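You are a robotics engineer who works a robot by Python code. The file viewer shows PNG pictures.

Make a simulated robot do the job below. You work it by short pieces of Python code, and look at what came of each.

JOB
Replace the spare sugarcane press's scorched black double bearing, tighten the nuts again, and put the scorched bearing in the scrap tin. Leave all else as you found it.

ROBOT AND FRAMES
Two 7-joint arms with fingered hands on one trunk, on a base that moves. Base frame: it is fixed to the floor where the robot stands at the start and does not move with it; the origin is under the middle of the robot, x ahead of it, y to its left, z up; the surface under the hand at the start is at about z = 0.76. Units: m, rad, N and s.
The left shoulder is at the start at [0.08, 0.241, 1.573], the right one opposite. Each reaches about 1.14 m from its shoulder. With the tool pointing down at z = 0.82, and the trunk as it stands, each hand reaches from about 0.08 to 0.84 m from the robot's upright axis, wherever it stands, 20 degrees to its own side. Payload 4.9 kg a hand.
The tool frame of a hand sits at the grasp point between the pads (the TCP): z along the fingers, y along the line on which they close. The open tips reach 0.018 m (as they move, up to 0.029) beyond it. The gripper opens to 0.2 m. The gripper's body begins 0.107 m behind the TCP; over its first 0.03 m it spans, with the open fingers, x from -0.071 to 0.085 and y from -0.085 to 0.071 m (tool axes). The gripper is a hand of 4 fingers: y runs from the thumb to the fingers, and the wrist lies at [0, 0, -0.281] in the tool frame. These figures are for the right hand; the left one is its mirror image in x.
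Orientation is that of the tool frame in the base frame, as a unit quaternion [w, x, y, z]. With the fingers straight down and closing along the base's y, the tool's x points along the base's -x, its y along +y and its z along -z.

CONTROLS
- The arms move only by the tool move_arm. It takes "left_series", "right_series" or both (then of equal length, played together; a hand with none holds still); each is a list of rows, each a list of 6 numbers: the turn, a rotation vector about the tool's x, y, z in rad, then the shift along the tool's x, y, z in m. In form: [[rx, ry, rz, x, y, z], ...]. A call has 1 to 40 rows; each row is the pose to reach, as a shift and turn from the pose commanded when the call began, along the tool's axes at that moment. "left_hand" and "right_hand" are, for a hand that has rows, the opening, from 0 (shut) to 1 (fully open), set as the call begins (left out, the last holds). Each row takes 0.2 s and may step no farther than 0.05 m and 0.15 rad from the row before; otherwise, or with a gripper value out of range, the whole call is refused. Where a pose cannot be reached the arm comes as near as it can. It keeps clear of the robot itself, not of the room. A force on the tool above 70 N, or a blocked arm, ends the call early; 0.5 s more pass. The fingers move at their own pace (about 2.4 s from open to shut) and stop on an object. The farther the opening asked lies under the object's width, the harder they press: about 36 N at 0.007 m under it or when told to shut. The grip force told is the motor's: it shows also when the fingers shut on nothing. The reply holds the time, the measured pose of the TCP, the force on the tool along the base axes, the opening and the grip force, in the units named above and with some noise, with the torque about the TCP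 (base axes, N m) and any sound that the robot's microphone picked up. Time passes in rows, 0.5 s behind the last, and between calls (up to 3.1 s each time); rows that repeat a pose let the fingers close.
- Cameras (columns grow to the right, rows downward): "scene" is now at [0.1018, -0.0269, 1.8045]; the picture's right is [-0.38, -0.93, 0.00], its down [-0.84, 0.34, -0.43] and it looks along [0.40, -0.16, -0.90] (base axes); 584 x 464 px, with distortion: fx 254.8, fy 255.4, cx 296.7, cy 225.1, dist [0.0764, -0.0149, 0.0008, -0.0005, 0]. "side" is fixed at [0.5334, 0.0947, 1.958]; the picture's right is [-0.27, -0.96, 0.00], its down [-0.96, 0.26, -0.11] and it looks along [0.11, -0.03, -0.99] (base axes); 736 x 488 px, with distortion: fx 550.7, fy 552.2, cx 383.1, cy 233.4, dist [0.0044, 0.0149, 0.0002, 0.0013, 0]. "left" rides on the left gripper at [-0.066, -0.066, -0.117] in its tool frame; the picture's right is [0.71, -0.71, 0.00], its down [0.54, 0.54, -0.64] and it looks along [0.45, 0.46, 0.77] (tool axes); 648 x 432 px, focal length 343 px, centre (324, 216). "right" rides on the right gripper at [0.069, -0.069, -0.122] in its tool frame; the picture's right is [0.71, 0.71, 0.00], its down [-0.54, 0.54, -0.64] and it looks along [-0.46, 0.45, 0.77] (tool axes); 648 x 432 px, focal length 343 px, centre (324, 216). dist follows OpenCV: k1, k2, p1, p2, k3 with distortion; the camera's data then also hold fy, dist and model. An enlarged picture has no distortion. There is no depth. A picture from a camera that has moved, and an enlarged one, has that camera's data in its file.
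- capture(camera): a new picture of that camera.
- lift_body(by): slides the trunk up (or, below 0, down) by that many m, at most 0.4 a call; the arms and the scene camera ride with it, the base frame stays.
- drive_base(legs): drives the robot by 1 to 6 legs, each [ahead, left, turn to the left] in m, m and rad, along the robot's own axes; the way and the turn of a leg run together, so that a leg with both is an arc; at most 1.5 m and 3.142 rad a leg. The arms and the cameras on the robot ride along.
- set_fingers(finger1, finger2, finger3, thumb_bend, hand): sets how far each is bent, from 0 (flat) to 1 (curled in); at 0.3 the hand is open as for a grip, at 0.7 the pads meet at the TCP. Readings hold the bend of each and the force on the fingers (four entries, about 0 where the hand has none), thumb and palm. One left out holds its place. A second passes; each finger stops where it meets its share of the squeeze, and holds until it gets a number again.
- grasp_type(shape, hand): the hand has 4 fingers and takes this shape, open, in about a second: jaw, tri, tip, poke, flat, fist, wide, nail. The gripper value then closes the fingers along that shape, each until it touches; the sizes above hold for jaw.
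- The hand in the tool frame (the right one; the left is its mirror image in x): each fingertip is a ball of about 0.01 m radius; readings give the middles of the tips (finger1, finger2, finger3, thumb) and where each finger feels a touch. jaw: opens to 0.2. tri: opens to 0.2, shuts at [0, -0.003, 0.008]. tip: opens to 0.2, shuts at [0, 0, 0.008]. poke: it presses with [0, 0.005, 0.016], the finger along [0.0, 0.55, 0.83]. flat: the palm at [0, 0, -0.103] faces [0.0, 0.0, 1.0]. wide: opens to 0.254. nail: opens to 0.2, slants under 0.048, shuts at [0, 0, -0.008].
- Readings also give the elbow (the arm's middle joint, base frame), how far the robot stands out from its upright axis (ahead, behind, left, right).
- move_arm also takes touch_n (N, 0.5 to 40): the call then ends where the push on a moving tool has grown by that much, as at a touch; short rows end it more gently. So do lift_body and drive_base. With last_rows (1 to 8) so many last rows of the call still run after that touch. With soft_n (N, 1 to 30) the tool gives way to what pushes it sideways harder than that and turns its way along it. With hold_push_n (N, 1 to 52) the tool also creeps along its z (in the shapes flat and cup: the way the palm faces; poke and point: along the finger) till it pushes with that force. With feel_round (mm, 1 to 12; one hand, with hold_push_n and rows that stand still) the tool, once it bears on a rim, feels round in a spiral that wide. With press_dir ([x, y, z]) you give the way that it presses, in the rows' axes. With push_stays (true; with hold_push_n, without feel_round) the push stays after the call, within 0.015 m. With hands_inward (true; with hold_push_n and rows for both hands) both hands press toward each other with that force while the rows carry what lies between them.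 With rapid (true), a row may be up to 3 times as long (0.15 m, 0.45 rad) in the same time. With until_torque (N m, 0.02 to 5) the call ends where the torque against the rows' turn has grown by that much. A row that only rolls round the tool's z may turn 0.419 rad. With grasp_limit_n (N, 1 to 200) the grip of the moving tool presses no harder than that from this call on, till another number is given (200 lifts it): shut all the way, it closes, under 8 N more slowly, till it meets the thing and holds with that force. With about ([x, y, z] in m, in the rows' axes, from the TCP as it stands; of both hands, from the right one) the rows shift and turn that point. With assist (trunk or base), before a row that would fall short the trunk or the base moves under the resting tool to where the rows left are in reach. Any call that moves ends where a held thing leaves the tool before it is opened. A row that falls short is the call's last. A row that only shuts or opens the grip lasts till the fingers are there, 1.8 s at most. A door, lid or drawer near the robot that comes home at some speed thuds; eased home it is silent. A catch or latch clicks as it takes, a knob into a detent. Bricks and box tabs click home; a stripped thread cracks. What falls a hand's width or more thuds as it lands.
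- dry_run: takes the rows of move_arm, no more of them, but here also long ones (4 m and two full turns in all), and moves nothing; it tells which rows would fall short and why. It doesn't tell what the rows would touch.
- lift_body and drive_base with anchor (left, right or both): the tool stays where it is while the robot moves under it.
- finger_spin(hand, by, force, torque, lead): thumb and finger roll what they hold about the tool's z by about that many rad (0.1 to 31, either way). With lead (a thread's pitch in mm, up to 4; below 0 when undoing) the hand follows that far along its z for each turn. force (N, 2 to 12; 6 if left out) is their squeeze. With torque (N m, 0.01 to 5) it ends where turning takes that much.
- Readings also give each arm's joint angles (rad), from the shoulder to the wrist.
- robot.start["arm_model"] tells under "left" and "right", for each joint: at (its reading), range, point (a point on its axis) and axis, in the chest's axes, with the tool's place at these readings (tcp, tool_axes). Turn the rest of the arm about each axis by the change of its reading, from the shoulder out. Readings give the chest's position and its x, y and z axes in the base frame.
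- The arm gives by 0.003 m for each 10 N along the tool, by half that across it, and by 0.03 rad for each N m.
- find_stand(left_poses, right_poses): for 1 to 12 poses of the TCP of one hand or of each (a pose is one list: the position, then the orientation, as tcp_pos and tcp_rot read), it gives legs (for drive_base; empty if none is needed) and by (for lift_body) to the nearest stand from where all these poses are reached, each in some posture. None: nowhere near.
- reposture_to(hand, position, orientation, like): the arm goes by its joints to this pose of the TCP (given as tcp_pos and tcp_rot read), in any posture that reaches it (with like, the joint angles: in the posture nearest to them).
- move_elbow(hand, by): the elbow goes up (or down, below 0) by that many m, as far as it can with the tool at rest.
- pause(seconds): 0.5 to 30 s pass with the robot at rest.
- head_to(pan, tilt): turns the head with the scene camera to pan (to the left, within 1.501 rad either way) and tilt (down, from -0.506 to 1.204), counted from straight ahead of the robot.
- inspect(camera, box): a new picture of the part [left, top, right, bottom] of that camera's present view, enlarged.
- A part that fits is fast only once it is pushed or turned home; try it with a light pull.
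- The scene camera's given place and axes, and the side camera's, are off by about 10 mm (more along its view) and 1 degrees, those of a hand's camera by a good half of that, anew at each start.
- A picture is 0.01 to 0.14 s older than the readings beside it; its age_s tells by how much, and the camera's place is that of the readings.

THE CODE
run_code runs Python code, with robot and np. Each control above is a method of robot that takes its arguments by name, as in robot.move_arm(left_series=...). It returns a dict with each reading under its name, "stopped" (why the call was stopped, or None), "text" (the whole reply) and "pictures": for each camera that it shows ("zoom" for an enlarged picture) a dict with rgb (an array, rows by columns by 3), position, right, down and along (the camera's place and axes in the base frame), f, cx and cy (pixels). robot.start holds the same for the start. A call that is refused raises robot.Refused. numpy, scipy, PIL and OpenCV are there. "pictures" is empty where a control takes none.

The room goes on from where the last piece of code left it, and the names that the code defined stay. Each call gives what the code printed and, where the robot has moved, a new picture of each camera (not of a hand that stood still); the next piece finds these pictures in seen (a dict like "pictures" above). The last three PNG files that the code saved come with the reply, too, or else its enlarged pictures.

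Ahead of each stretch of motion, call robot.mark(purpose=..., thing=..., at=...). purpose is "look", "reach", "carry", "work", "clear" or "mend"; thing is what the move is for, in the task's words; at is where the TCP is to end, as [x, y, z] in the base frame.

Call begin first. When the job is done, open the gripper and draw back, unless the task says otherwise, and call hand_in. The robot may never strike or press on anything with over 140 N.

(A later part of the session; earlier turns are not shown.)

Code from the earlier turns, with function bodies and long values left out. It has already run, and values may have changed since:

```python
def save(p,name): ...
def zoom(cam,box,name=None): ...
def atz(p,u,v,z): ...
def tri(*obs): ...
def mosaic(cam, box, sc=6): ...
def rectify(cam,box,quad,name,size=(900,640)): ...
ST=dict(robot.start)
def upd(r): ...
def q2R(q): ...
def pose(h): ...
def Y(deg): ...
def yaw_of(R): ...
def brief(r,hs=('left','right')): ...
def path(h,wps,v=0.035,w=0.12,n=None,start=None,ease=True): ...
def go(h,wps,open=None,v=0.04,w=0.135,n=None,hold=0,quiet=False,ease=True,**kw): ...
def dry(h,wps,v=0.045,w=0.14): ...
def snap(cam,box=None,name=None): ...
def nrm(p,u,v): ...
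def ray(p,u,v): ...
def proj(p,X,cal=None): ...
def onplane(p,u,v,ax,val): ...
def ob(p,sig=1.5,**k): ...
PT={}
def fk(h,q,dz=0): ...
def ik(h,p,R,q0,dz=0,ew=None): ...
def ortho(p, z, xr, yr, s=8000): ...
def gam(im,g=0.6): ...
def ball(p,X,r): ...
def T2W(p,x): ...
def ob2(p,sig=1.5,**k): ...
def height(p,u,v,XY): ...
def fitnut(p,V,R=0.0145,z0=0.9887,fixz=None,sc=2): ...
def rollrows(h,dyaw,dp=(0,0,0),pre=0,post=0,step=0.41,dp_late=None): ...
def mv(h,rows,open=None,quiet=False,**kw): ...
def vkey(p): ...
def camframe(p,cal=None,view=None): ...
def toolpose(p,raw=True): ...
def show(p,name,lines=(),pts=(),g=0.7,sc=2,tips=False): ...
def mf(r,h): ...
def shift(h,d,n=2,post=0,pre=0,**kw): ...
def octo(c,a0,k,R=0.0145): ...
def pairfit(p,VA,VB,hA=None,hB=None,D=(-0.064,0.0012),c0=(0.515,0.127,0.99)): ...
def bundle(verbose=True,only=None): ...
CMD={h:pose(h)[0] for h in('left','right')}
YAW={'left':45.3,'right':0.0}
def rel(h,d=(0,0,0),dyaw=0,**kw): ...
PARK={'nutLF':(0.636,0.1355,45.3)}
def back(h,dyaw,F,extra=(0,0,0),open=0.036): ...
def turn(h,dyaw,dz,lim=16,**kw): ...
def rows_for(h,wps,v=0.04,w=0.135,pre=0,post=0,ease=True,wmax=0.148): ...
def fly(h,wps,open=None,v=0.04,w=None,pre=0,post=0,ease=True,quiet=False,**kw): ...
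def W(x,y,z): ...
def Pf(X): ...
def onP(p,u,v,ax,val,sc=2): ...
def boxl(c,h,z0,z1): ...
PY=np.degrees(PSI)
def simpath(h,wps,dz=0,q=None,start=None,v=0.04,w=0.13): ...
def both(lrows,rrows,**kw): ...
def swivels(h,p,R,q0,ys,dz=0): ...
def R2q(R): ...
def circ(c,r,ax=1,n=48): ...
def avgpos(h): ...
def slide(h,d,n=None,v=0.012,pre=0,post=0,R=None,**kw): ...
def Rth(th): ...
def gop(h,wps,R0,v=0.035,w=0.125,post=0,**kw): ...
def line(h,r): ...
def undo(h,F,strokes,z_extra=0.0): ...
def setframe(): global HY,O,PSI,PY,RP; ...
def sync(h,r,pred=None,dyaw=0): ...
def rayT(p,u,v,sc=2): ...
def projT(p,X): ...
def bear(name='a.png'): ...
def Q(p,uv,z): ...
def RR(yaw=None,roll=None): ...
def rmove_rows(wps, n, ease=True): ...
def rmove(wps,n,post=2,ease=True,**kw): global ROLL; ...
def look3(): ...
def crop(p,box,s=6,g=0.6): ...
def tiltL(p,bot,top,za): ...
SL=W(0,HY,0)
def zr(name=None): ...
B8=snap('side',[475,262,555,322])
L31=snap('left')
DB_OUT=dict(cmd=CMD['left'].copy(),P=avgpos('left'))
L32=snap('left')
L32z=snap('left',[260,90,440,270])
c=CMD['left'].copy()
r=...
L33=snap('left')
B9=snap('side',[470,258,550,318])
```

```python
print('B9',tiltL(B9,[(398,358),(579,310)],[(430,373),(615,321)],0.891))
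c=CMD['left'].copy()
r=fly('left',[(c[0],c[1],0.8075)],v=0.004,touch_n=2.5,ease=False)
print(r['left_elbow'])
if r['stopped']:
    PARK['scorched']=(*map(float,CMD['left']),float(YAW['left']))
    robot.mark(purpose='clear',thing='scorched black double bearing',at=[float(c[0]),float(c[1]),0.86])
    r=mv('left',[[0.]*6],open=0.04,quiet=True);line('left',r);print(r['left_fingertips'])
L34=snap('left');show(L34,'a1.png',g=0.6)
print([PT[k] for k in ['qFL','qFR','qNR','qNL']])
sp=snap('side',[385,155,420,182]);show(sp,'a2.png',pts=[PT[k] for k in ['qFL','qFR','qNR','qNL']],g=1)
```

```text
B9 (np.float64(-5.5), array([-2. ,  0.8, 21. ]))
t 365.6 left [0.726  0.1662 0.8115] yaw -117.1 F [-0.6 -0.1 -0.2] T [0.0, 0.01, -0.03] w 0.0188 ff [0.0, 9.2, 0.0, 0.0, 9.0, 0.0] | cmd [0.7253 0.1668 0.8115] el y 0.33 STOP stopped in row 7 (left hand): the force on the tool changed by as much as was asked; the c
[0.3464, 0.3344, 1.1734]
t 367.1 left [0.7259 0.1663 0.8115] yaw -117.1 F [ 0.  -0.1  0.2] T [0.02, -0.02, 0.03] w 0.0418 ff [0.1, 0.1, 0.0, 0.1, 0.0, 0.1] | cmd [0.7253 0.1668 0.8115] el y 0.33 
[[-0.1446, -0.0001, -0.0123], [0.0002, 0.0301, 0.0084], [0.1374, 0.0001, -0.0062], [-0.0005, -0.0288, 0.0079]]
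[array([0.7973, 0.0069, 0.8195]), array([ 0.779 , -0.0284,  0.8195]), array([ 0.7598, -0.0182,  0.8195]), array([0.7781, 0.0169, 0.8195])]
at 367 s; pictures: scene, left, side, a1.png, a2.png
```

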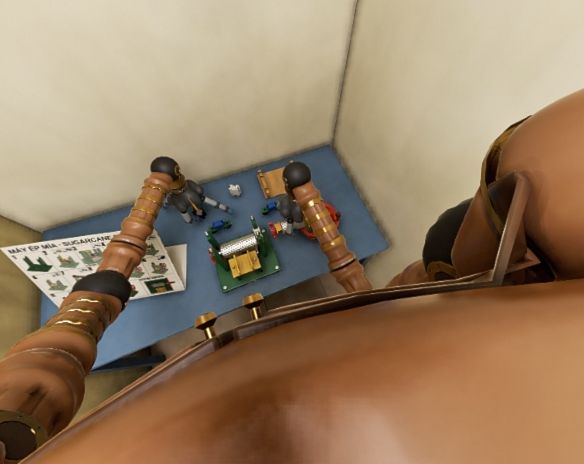

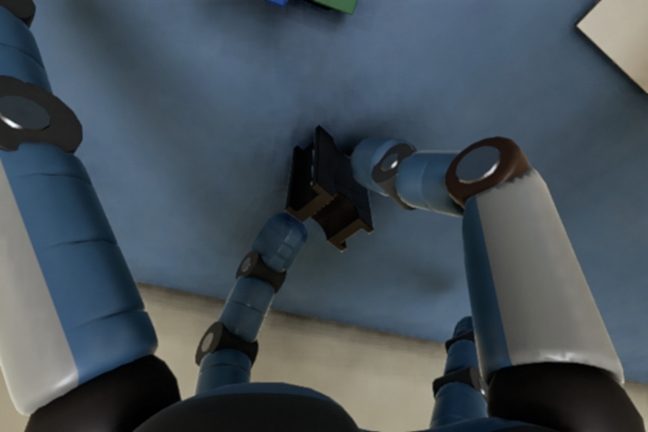

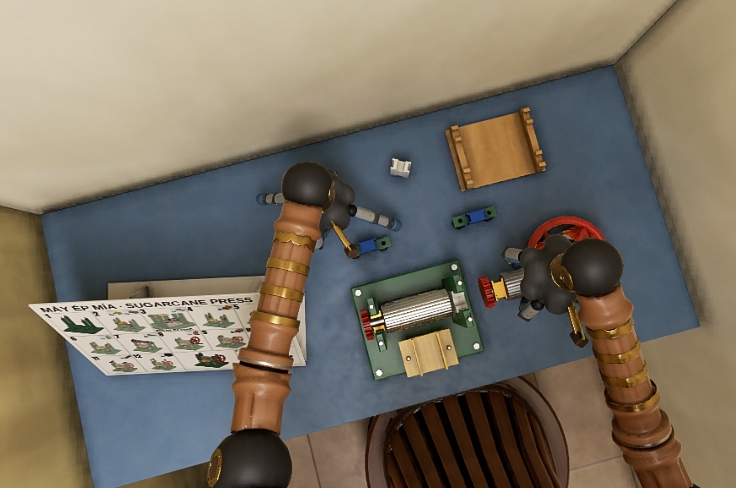

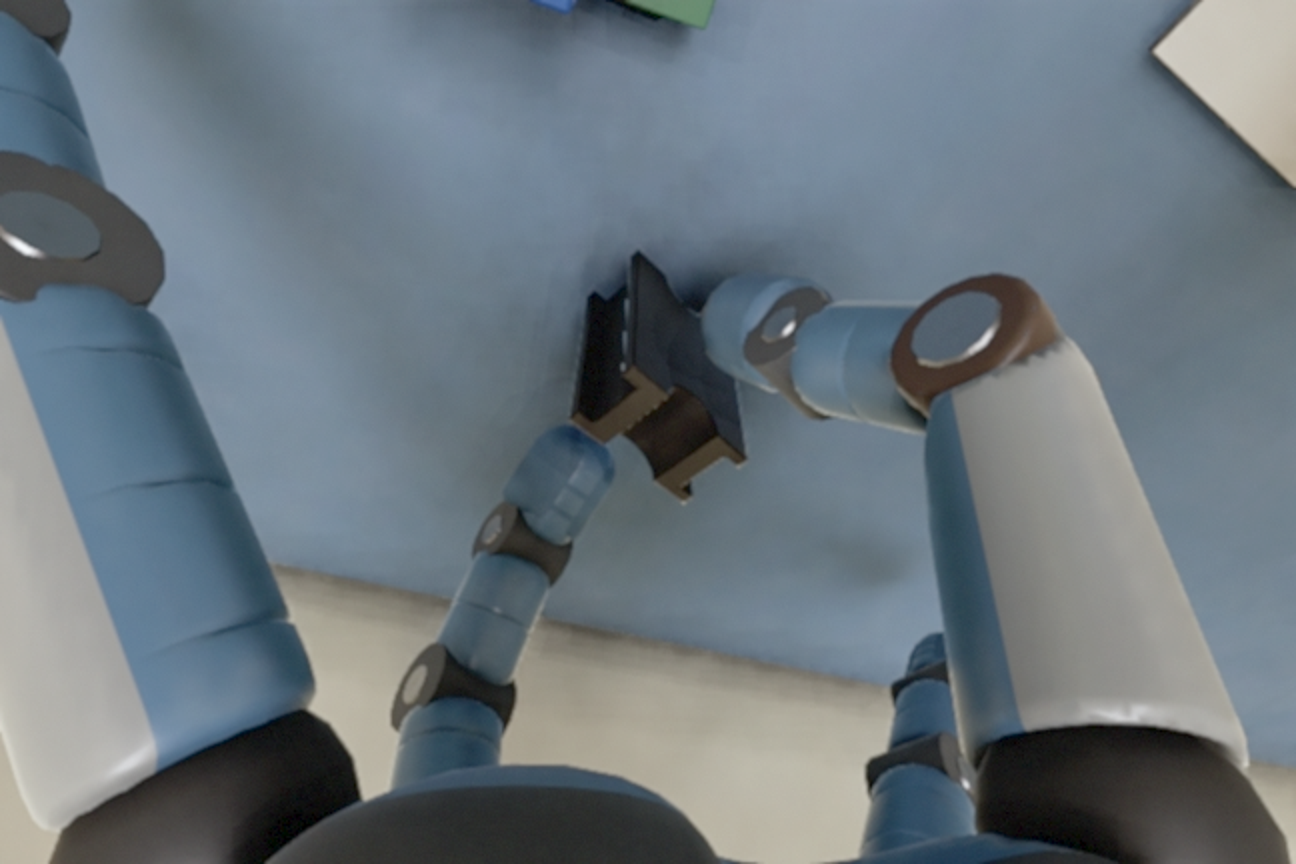

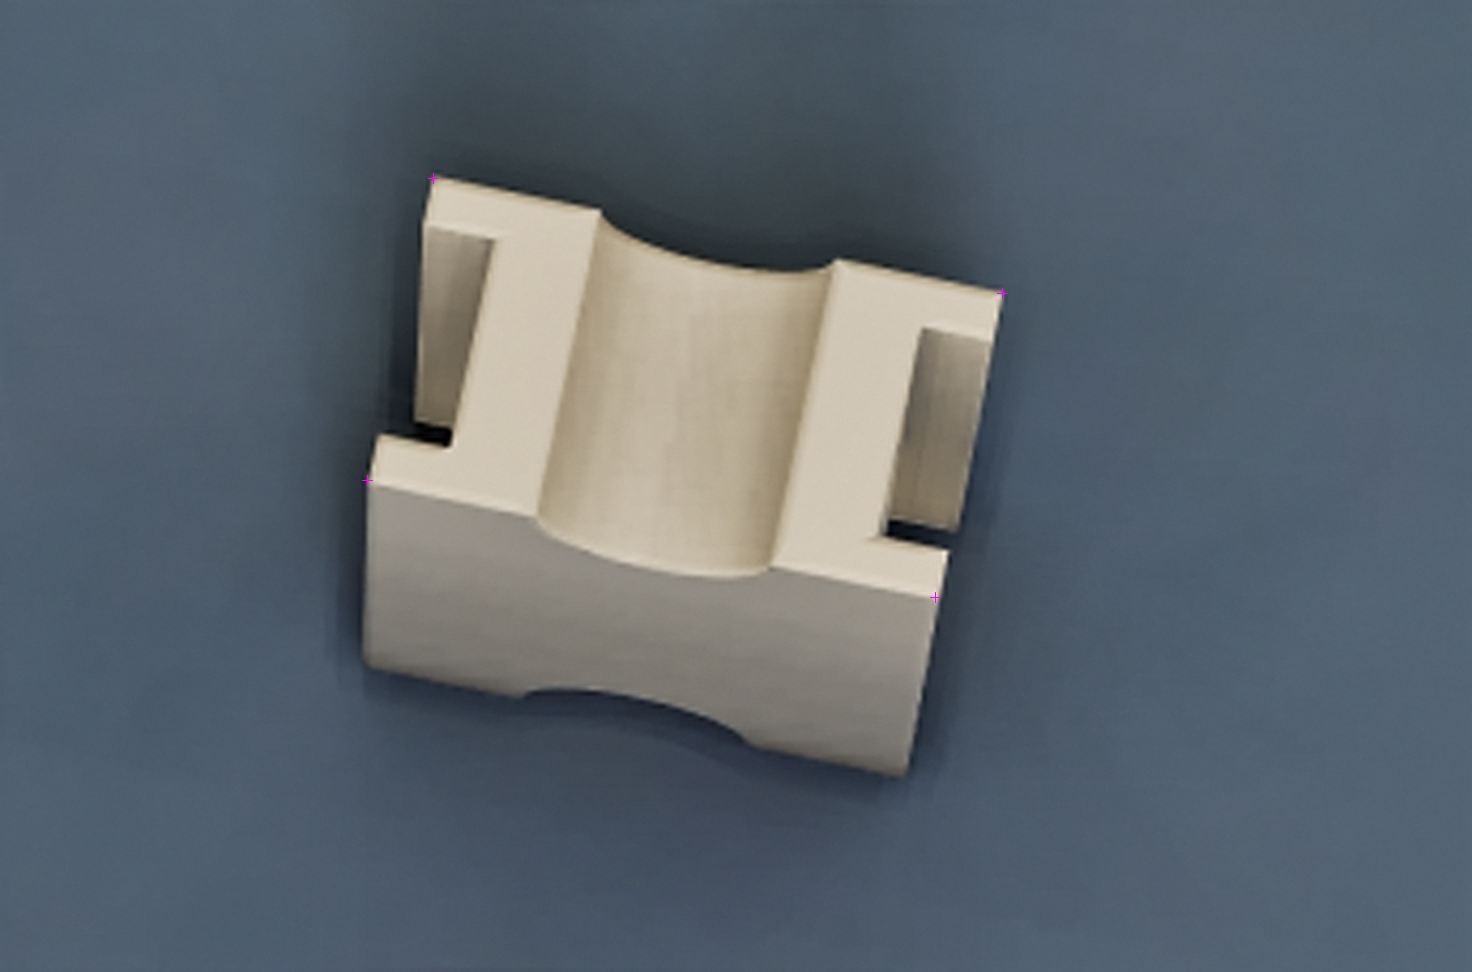

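```python
robot.mark(purpose='reach',thing='spare cream double bearing',at=[0.778,-0.0006,0.812])
c=CMD['left'].copy()
wp=[(c[0],c[1],0.842),(0.737,0.125,0.858),(0.768,0.025,0.858),(0.778,-0.0006,0.84),(0.778,-0.0006,0.812,-117.3)]
print(robot.dry_run(left_series=rows_for('left',wp,v=0.022)[0])['text'])
r=fly('left',wp,v=0.022,post=1)
L35=snap('left');show(L35,'a1.png',g=0.6);print(r['left_elbow'],r['left_joint angles'])
```

```text
every row is in reach
left fingertips at the last pose, as now bent (base frame): [[0.712, -0.129, 0.825], [0.805, -0.015, 0.805], [0.842, 0.121, 0.818], [0.753, 0.012, 0.805]]
t 370.9 left [0.7782 0.0004 0.8117] yaw -117.4 F [ 0.  -0.1 -0.4] T [0.02, -0.01, -0.01] w 0.0417 ff [0.0, 0.1, 0.0, 0.0, 0.1, 0.0] | cmd [ 0.7777 -0.0005  0.8119] el y 0.18 
[0.4326, 0.1828, 1.2481] [-0.068, 0.864, -0.951, 0.586, 0.707, -1.264, 0.077]
at 371 s; pictures: scene, left, side, a1.png
```

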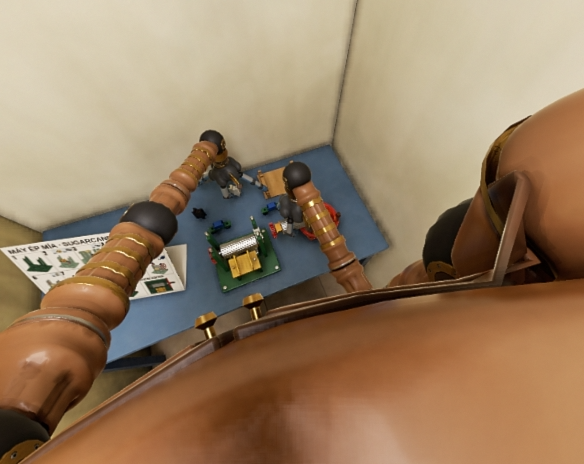

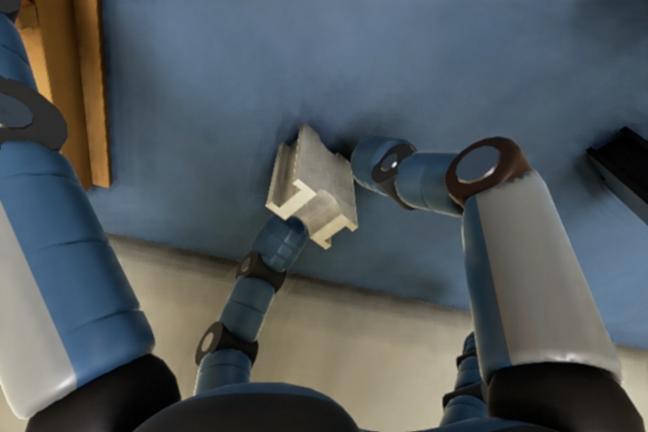

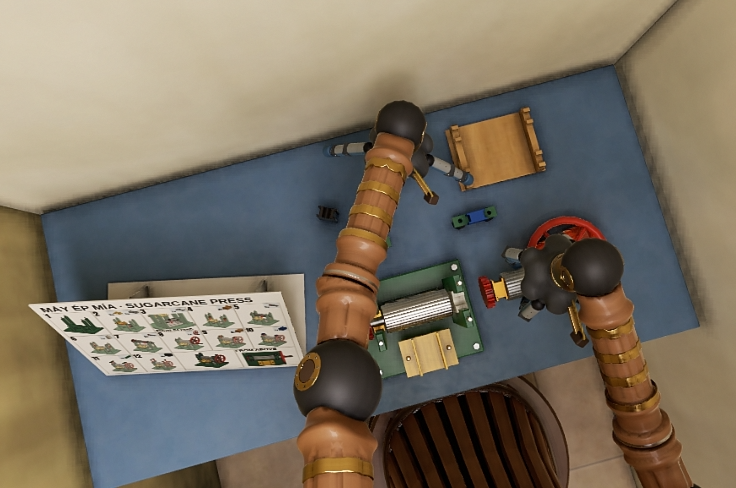

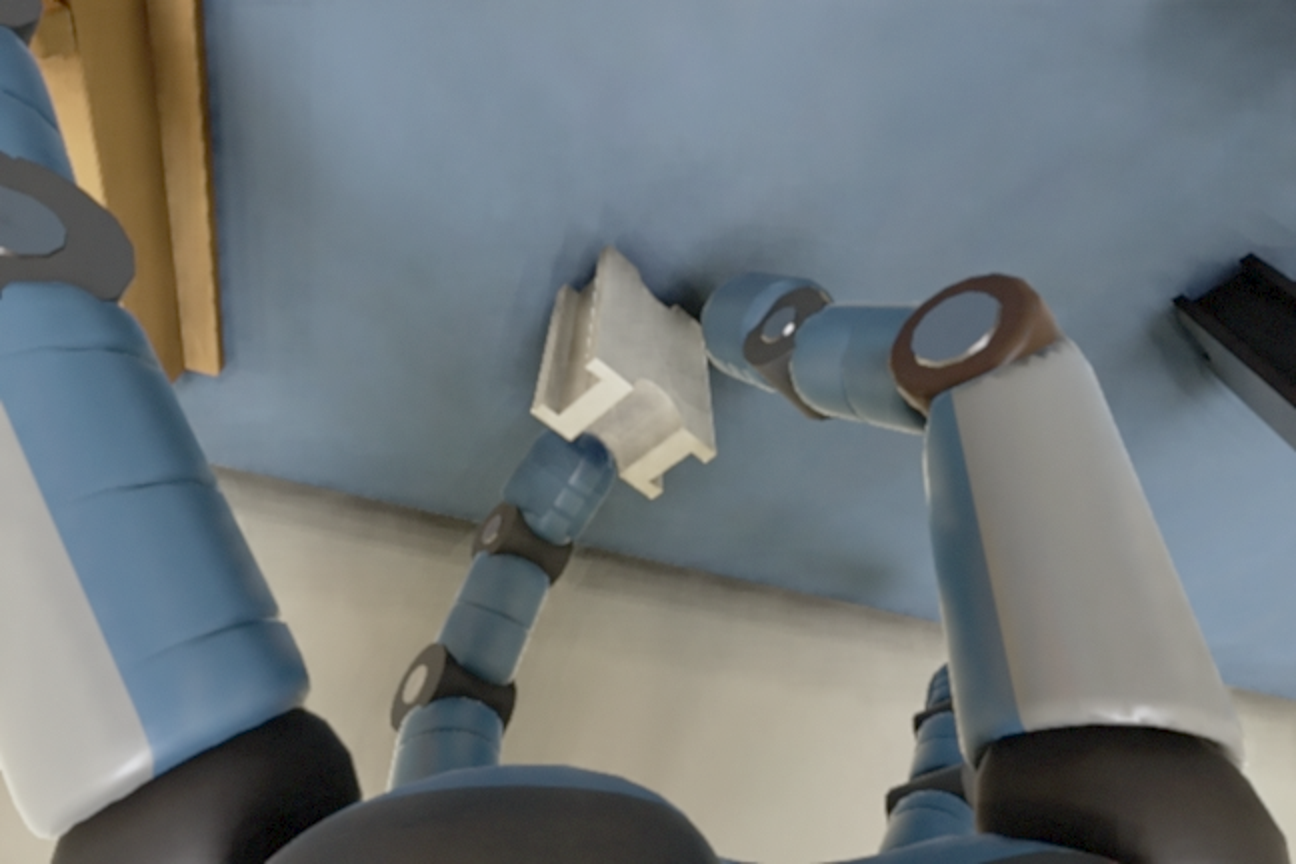

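```python
def intool(p,uvs,zt,sc=2):
    P,R=toolpose(p,raw=False);out=[]
    for u,v in uvs:
        o,d=ray(p,u/sc,v/sc);o=R.inv().apply(o-P);d=R.inv().apply(d);out.append(o+d*(zt-o[2])/d[2])
    return np.array(out)
def rect(X):
    e=(X[2]-X[1]+X[3]-X[0])/2;w=(X[0]-X[1]+X[3]-X[2])/2
    return 'c',(X.mean(0)*1000).round(1),'len',round(np.linalg.norm(e)*1000,1),'wid',round(np.linalg.norm(w)*1000,1),'ang',round(np.degrees(np.arctan2(e[1],e[0])),1)
print(rect(intool(L34,[(570,419),(633,366),(747,458),(686,503)],-0.0065)))
print(rect(intool(L35,[(530,410),(597,358),(716,455),(653,499)],-0.0065)))
print(intool(L34,[(638,251),(589,295)],0.0495),intool(L35,[(609,246),(561,287)],0.0495))
print(pose('left')[1].apply([0,0,1]),toolpose(L35,raw=False)[1].apply([0,0,1]),toolpose(L35,raw=False)[0])
L35z=snap('left',[240,100,400,270]);show(L35z,'a1.png',g=0.8)
```

```text
('c', array([ 0.8, -0.7, -6.5]), 'len', np.float64(39.1), 'wid', np.float64(21.2), 'ang', np.float64(-0.4))
('c', array([-6.2,  3.9, -6.5]), 'len', np.float64(40.2), 'wid', np.float64(21.6), 'ang', np.float64(0.4))
[[-0.0185 -0.0114  0.0495]
 [-0.0188  0.0087  0.0495]] [[-0.0252 -0.0067  0.0495]
 [-0.0263  0.0125  0.0495]]
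[-0.0007 -0.0027 -1.    ] [-0.0025 -0.0064 -1.    ] [ 0.776  -0.0011  0.8116]
at 371 s; pictures: a1.png
```

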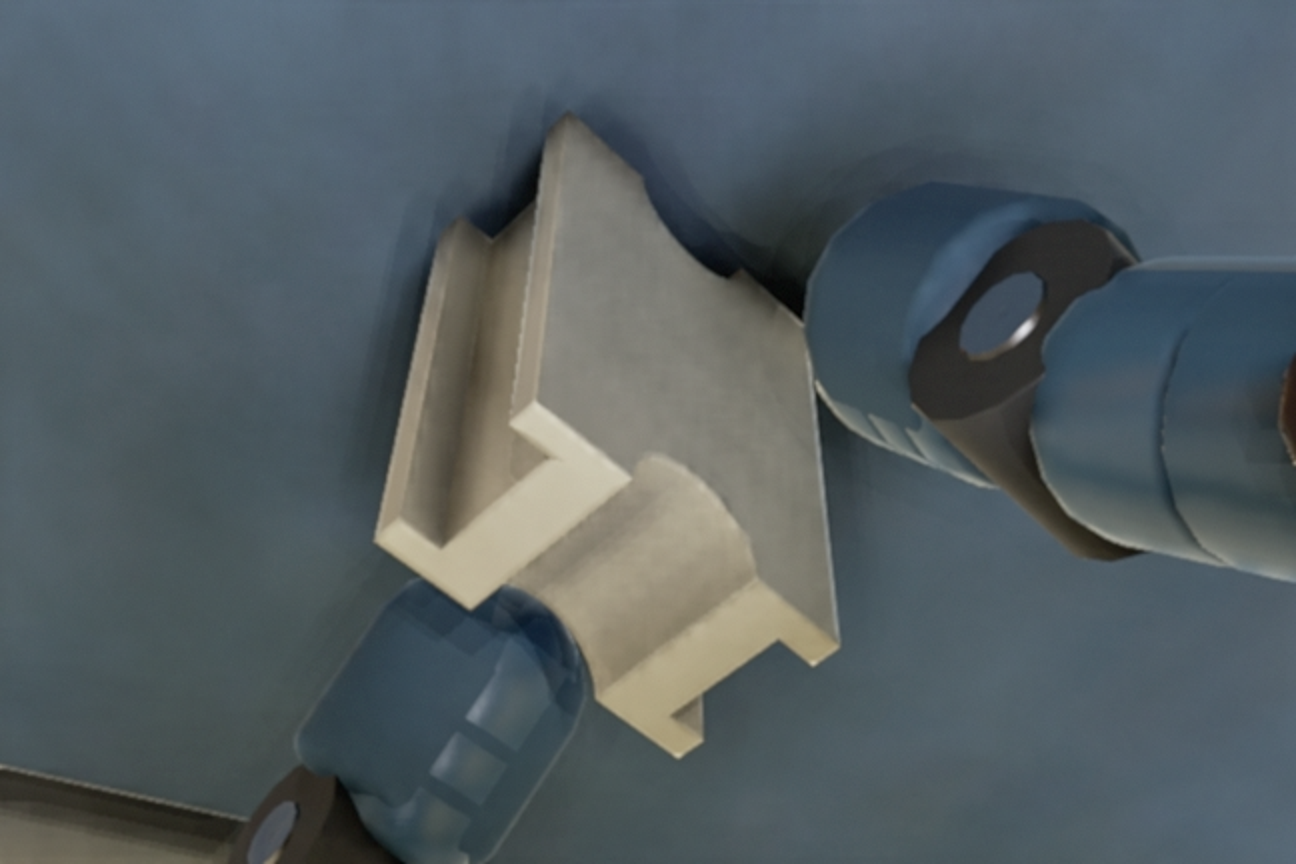

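```python
d=Y(YAW['left']).apply([-0.0064,0.0043,0]);d[2]=0
r=rel('left',d,dyaw=-0.3,v=0.005)
r=mv('left',[[0.]*6],open=0.0,grasp_limit_n=10,quiet=True);line('left',r);print(r['left_fingertips'])
L36=snap('left');show(L36,'a1.png',g=0.7)
if 0.017<r['left_width']<0.023:
    robot.mark(purpose='carry',thing='spare cream double bearing',at=[float(SL[0]),float(SL[1]),0.917])
    r=upd(robot.lift_body(by=0.115))
    print(r['chest position'],r['stopped'],r['t'])
    sync('left',r,CMD['left']+[0,0,0.115]);CMD['right'][2]+=0.115;line('left',r);line('right',r)
    L37=snap('left',[260,90,440,270]);show(L37,'a2.png',g=0.8)
zr('a3.png')
```

```text
t 372.1 left [ 0.7792 -0.0097  0.8127] yaw -117.7 F [-0.4  0.1 -0.2] T [-0.02, -0.03, 0.0] w 0.0417 ff [0.1, 0.0, 0.1, 0.1, 0.0, 0.1] | cmd [ 0.7785 -0.0087  0.8123] el y 0.17 
t 373.9 left [ 0.779  -0.0095  0.8124] yaw -117.7 F [-0.2  0.   0.1] T [0.0, 0.0, -0.01] w 0.0206 ff [0.0, 7.8, 0.0, 0.1, 7.7, 0.0] | cmd [ 0.7785 -0.0087  0.8123] el y 0.17 
[[-0.1327, -0.0006, -0.0046], [-0.0005, 0.0187, 0.0073], [0.1328, -0.0003, -0.0032], [0.0002, -0.0178, 0.0074]]
[0.0089, -0.0024, 1.6359] None 375.9
t 375.9 left [ 0.7818 -0.0081  0.927 ] yaw -117.7 F [-0.2  0.6  0.5] T [-0.02, 0.04, -0.04] w 0.0204 ff [0.0, 7.8, 0.0, 0.0, 7.8, 0.1] | cmd [ 0.779  -0.0086  0.9273] el y 0.18 
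t 375.9 right [ 0.4825 -0.1913  1.0079] yaw -47.2 F [ -0.4   0.9 -14.5] T [-0.1, 0.0, 0.04] w 0.0745 ff [33.9, 32.9, 33.2, 0.0, 31.9, 0.0] | cmd [ 0.4803 -0.19    1.008 ] el y -0.24
at 376 s; pictures: scene, right, left, side, a1.png, a2.png, a3.png
```

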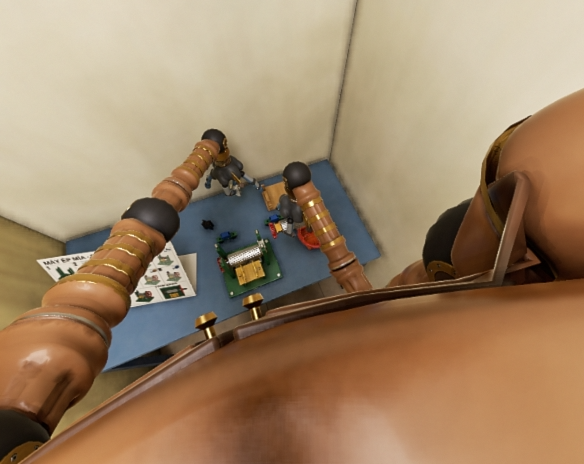

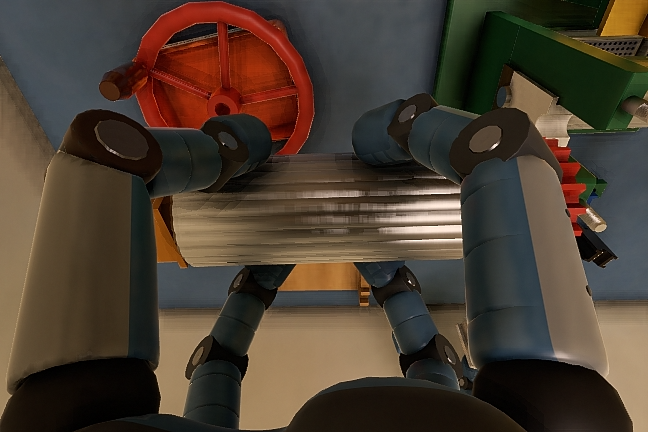

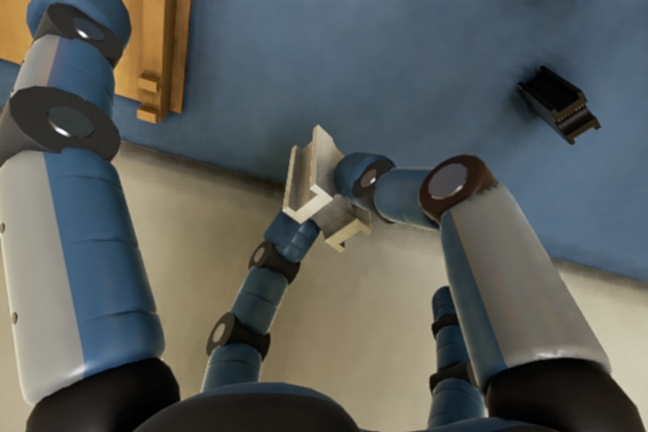

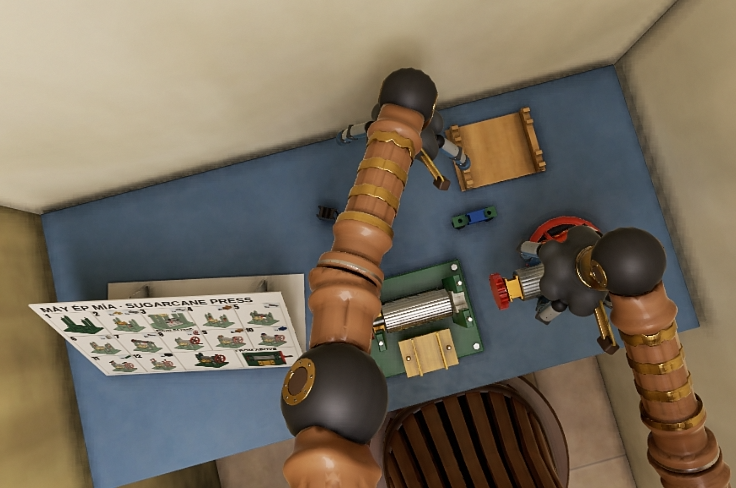

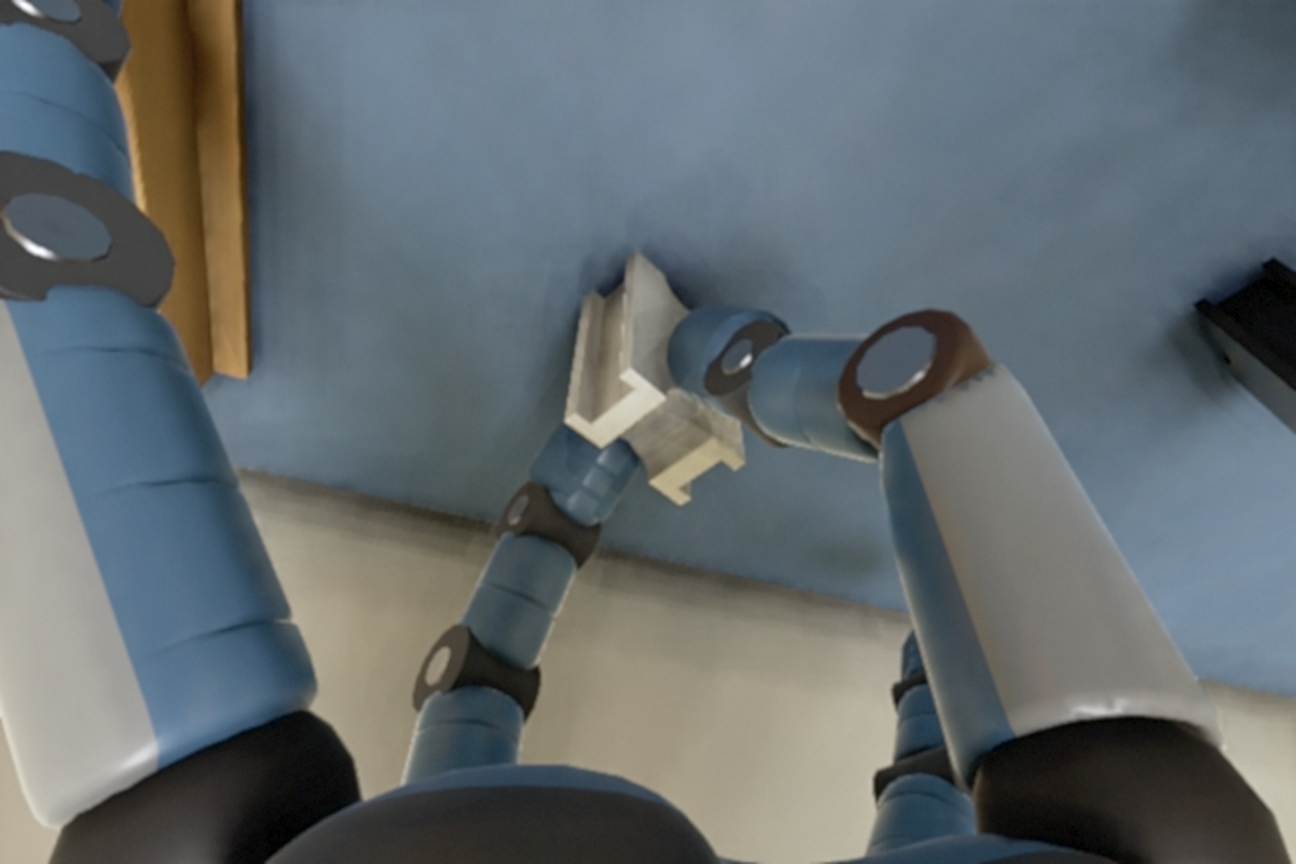

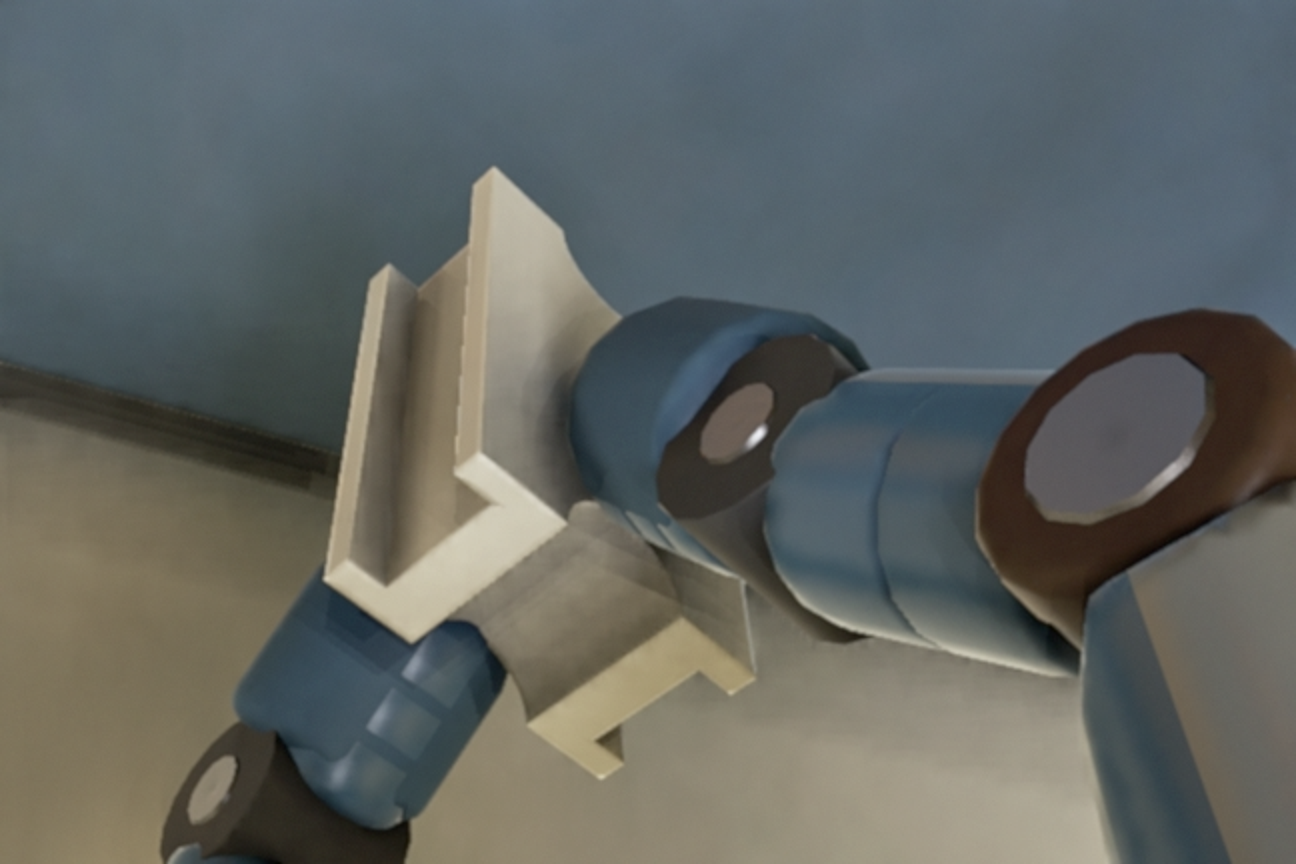

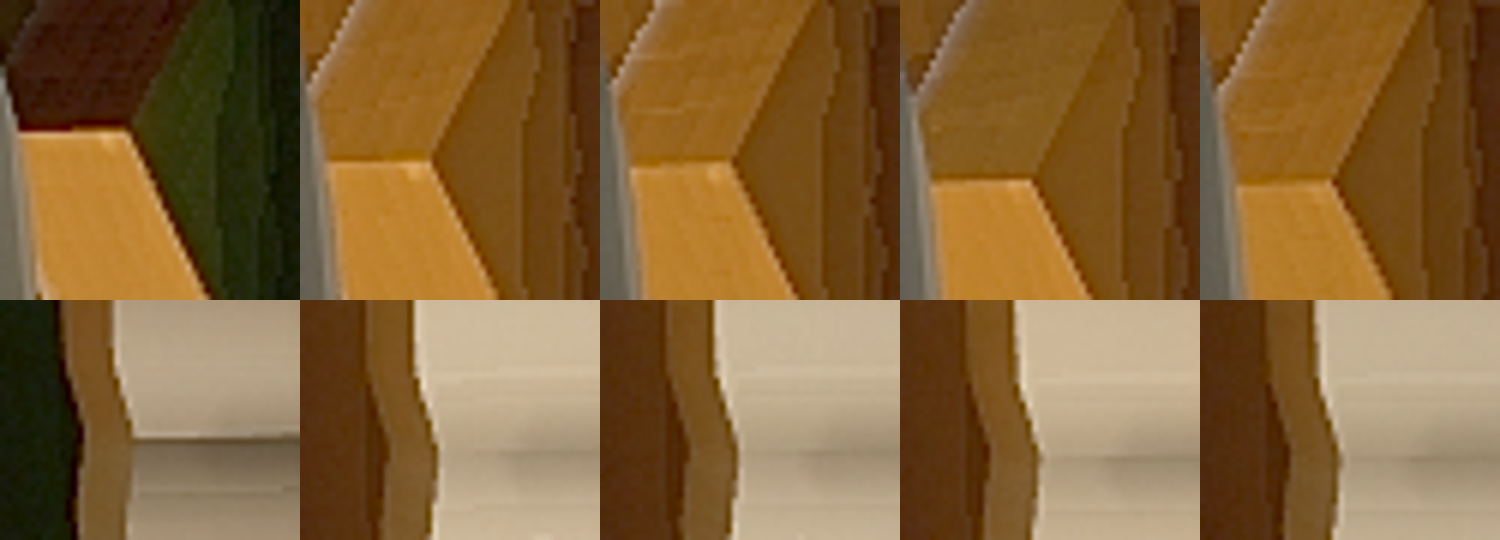

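```python
s0=DB_OUT['cmd']
r=fly('left',[(0.735,0.012,0.985,-95),(0.65,0.052,1.022,-45),(0.545,0.092,1.03,-4),(s0[0]+0.002,0.104,1.03,PY),(s0[0],s0[1]-0.0004,1.026,PY)],v=0.03,w=0.2,rapid=True,post=1)
print(DB_OUT,avgpos('left'),r['left_joint angles'])
L38=snap('left',[260,90,440,270]);show(L38,'a1.png',g=0.7)
B10=snap('side',[475,262,555,322]);show(B10,'a2.png',g=.8)
```

```text
t 380.4 left [0.4891 0.1257 1.0244] yaw -0.7 F [-0.2  0.2 -0.7] T [-0.01, -0.03, -0.01] w 0.0204 ff [0.0, 7.8, 0.1, 0.1, 7.8, 0.0] | cmd [0.4861 0.1257 1.0254] el y 0.22 
{'cmd': array([0.4851, 0.1263, 1.028 ]), 'P': array([0.486 , 0.1278, 1.0281])} [0.4884 0.1254 1.0242] [0.475, -0.058, -0.721, 2.005, -0.038, -1.958, 1.789]
at 380 s; pictures: scene, left, side, a1.png, a2.png
```

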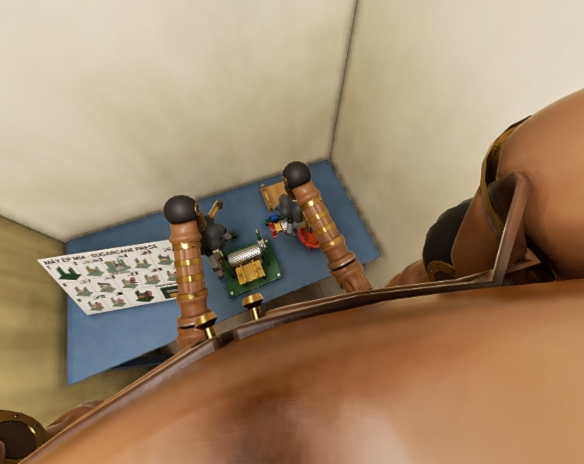

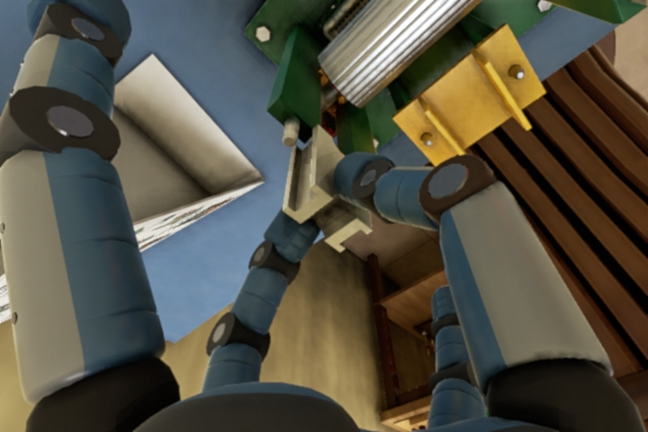

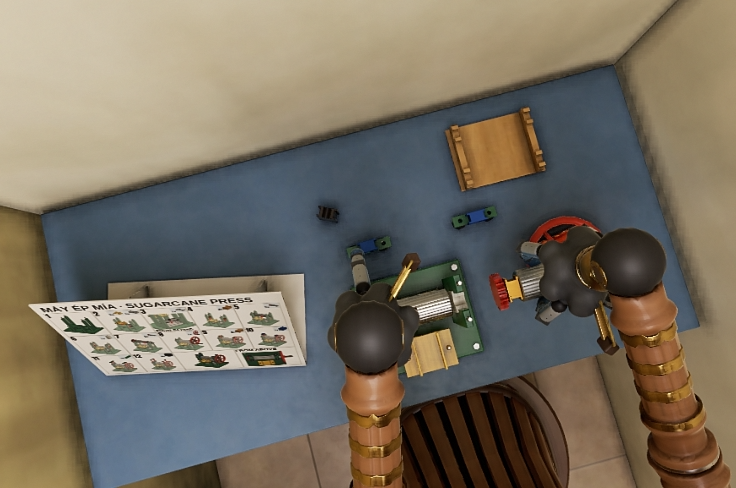

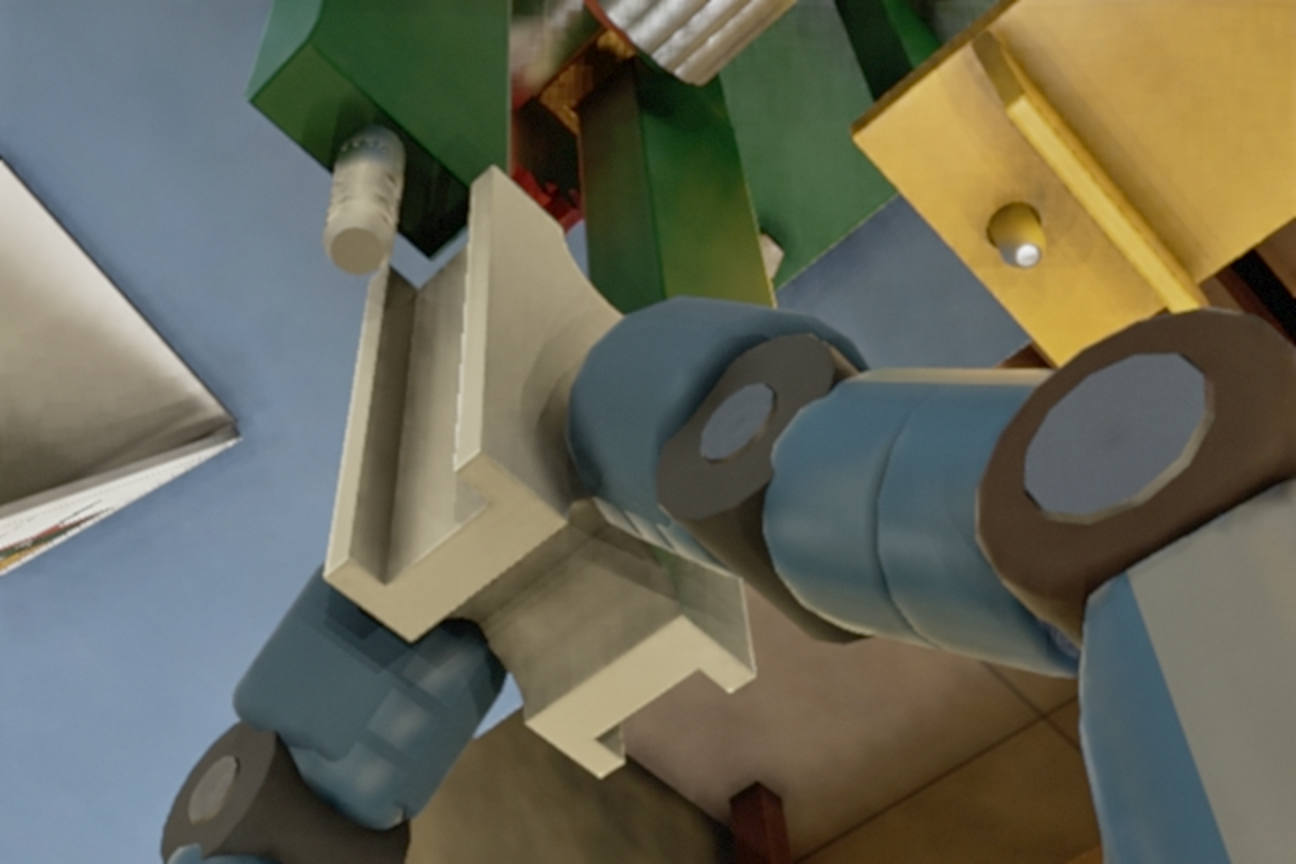

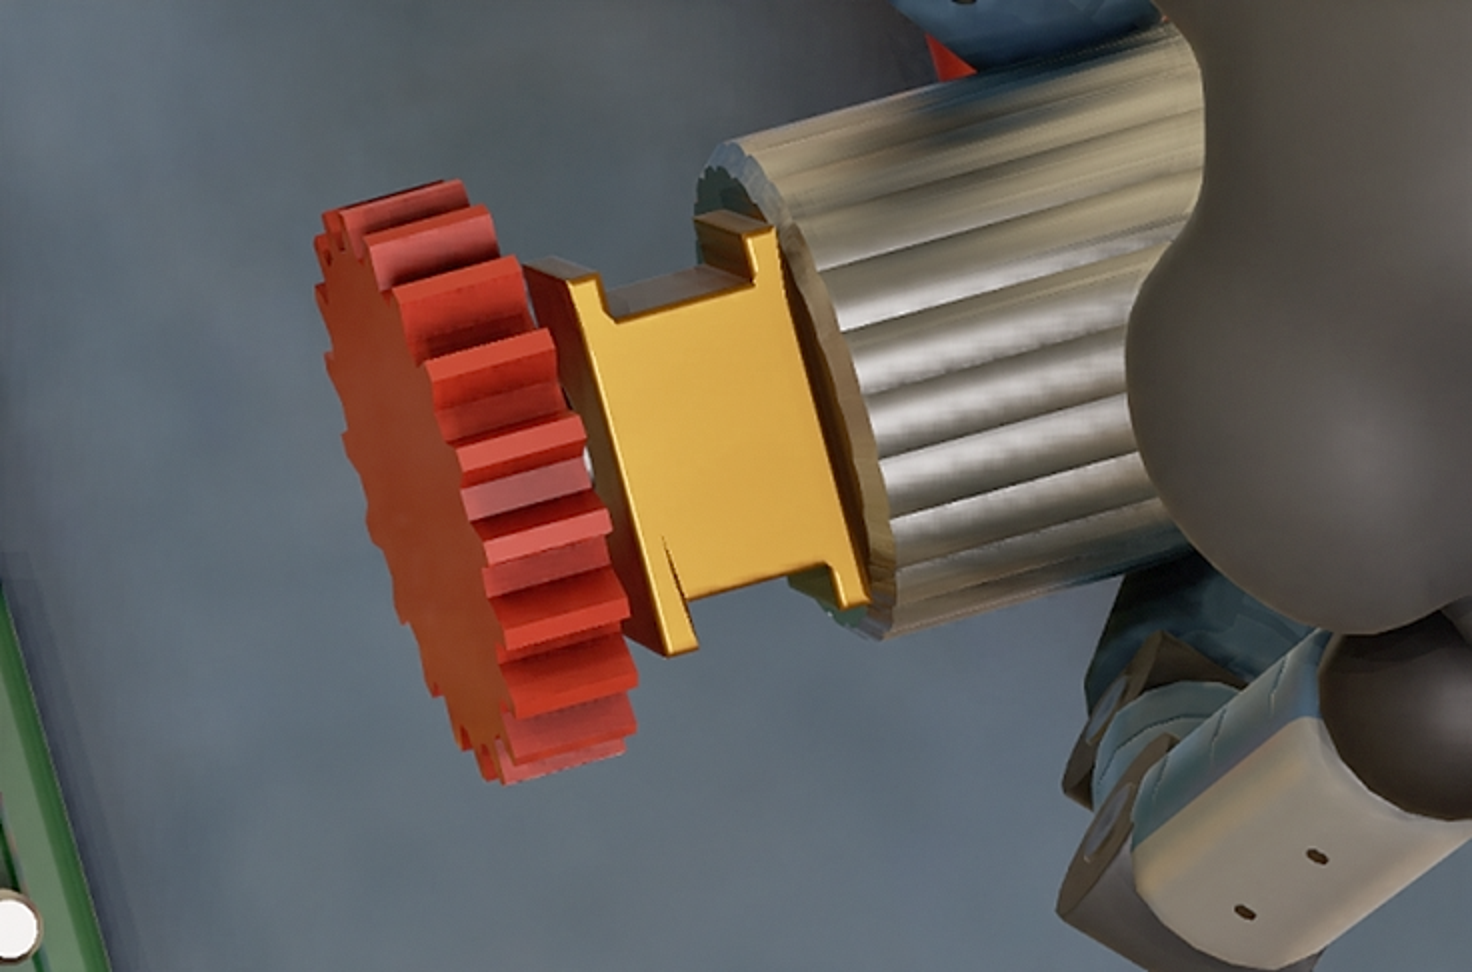

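```python
print('B10',tiltL(B10,[(524,264),(733,209)],[(569,279),(775,226)],1.005))
for nm,p,zT,zb,st,pc,bc,tc in [('old',L32z,1.0281,0.0495,(360,205),[(254,62),(434,219)],[(499,168),(392,267),(422,292)],[(337,569),(492,443),(768,665),(615,777)]),
                        ('new',L38,1.0245,0.0504,(355,250),[(248,98),(430,259)],[(494,166),(389,263),(418,288)],[(324,579),(480,452),(755,677),(601,779)])]:
    print(nm,'stud',(intool(p,[st],zT-.991)*1000).round(1),'post',(intool(p,pc,zT-.969)*1000).round(1).tolist(),'bottom',(intool(p,bc,zb)*1000).round(1).tolist(),rect(intool(p,tc,zb-.056)))
    print('   pin',(intool(p,[(1022,228) if nm=='old' else (1022,254)],zT-0.905)*1000).round(1), toolpose(p,raw=False)[1].apply([0,0,1]))
```

```text
B10 (np.float64(-6.1), array([-2.2,  0.8, 21. ]))
old stud [[-30.5  -1.9  37.1]] post [[-45.2, 2.8, 59.1], [-16.5, 2.4, 59.1]] bottom [[-18.7, -11.6, 49.5], [-18.8, 6.9, 49.5], [-13.9, 6.8, 49.5]] ('c', array([ 0.9, -1.1, -6.5]), 'len', np.float64(39.5), 'wid', np.float64(21.7), 'ang', np.float64(-0.1))
   pin [[ 75.1 -41.2 123.1]] [ 0.0051 -0.0058 -1.    ]
new stud [[-28.3   1.   33.5]] post [[-43.6, 5.2, 55.5], [-14.2, 5.3, 55.5]] bottom [[-19.0, -11.0, 50.4], [-19.1, 7.1, 50.4], [-14.3, 7.1, 50.4]] ('c', array([ 1.3,  1.1, -5.6]), 'len', np.float64(39.6), 'wid', np.float64(21.6), 'ang', np.float64(-0.1))
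   pin [[ 77.1 -38.9 119.5]] [-0.0015 -0.0043 -1.    ]
at 380 s; pictures: none, as the robot has not moved
```

```python
c=CMD['left']+np.array([-0.0025,0.0012,0])
rows=rows_for('left',[(c[0],c[1],c[2]-0.001)],v=0.002)[0]
Ry=Y(YAW['left'])
for zz in np.r_[np.arange(c[2]-0.003,c[2]-0.012,-0.002),np.arange(c[2]-0.016,0.9125,-0.005),0.912]:
    rows.append([0,0,0,*map(float,Ry.inv().apply(np.r_[c[:2],zz]-CMD['left']))])
print(len(rows))
r=mv('left',rows,quiet=True,touch_n=4);sync('left',r,np.r_[c[:2],0.912]);line('left',r)
L39=snap('left');show(L39,'a1.png',g=0.7);print(r['left_fingertips'],r.get('left_touch'))
zr('a3.png')
```

```text
28
t 382.3 left [0.4823 0.1298 1.0188] yaw -0.8 F [ 0.3 -0.3  0.9] T [0.0, -0.02, -0.01] w 0.0204 ff [0.0, 8.5, 0.0, 0.0, 8.6, 0.0] | cmd [0.4835 0.1287 1.0182] el y 0.22 STOP stopped in row 7 (left hand): the force on the tool changed by as much as was asked; the c
[[-0.1138, 0.0, 0.006], [-0.0005, 0.0187, 0.0073], [0.1152, -0.0006, 0.0063], [0.0002, -0.0178, 0.0074]] [None, [0.0007, 0.0097, 0.0071], None, [-0.0001, -0.0109, 0.0073]]
at 382 s; pictures: scene, left, side, a1.png, a3.png
```

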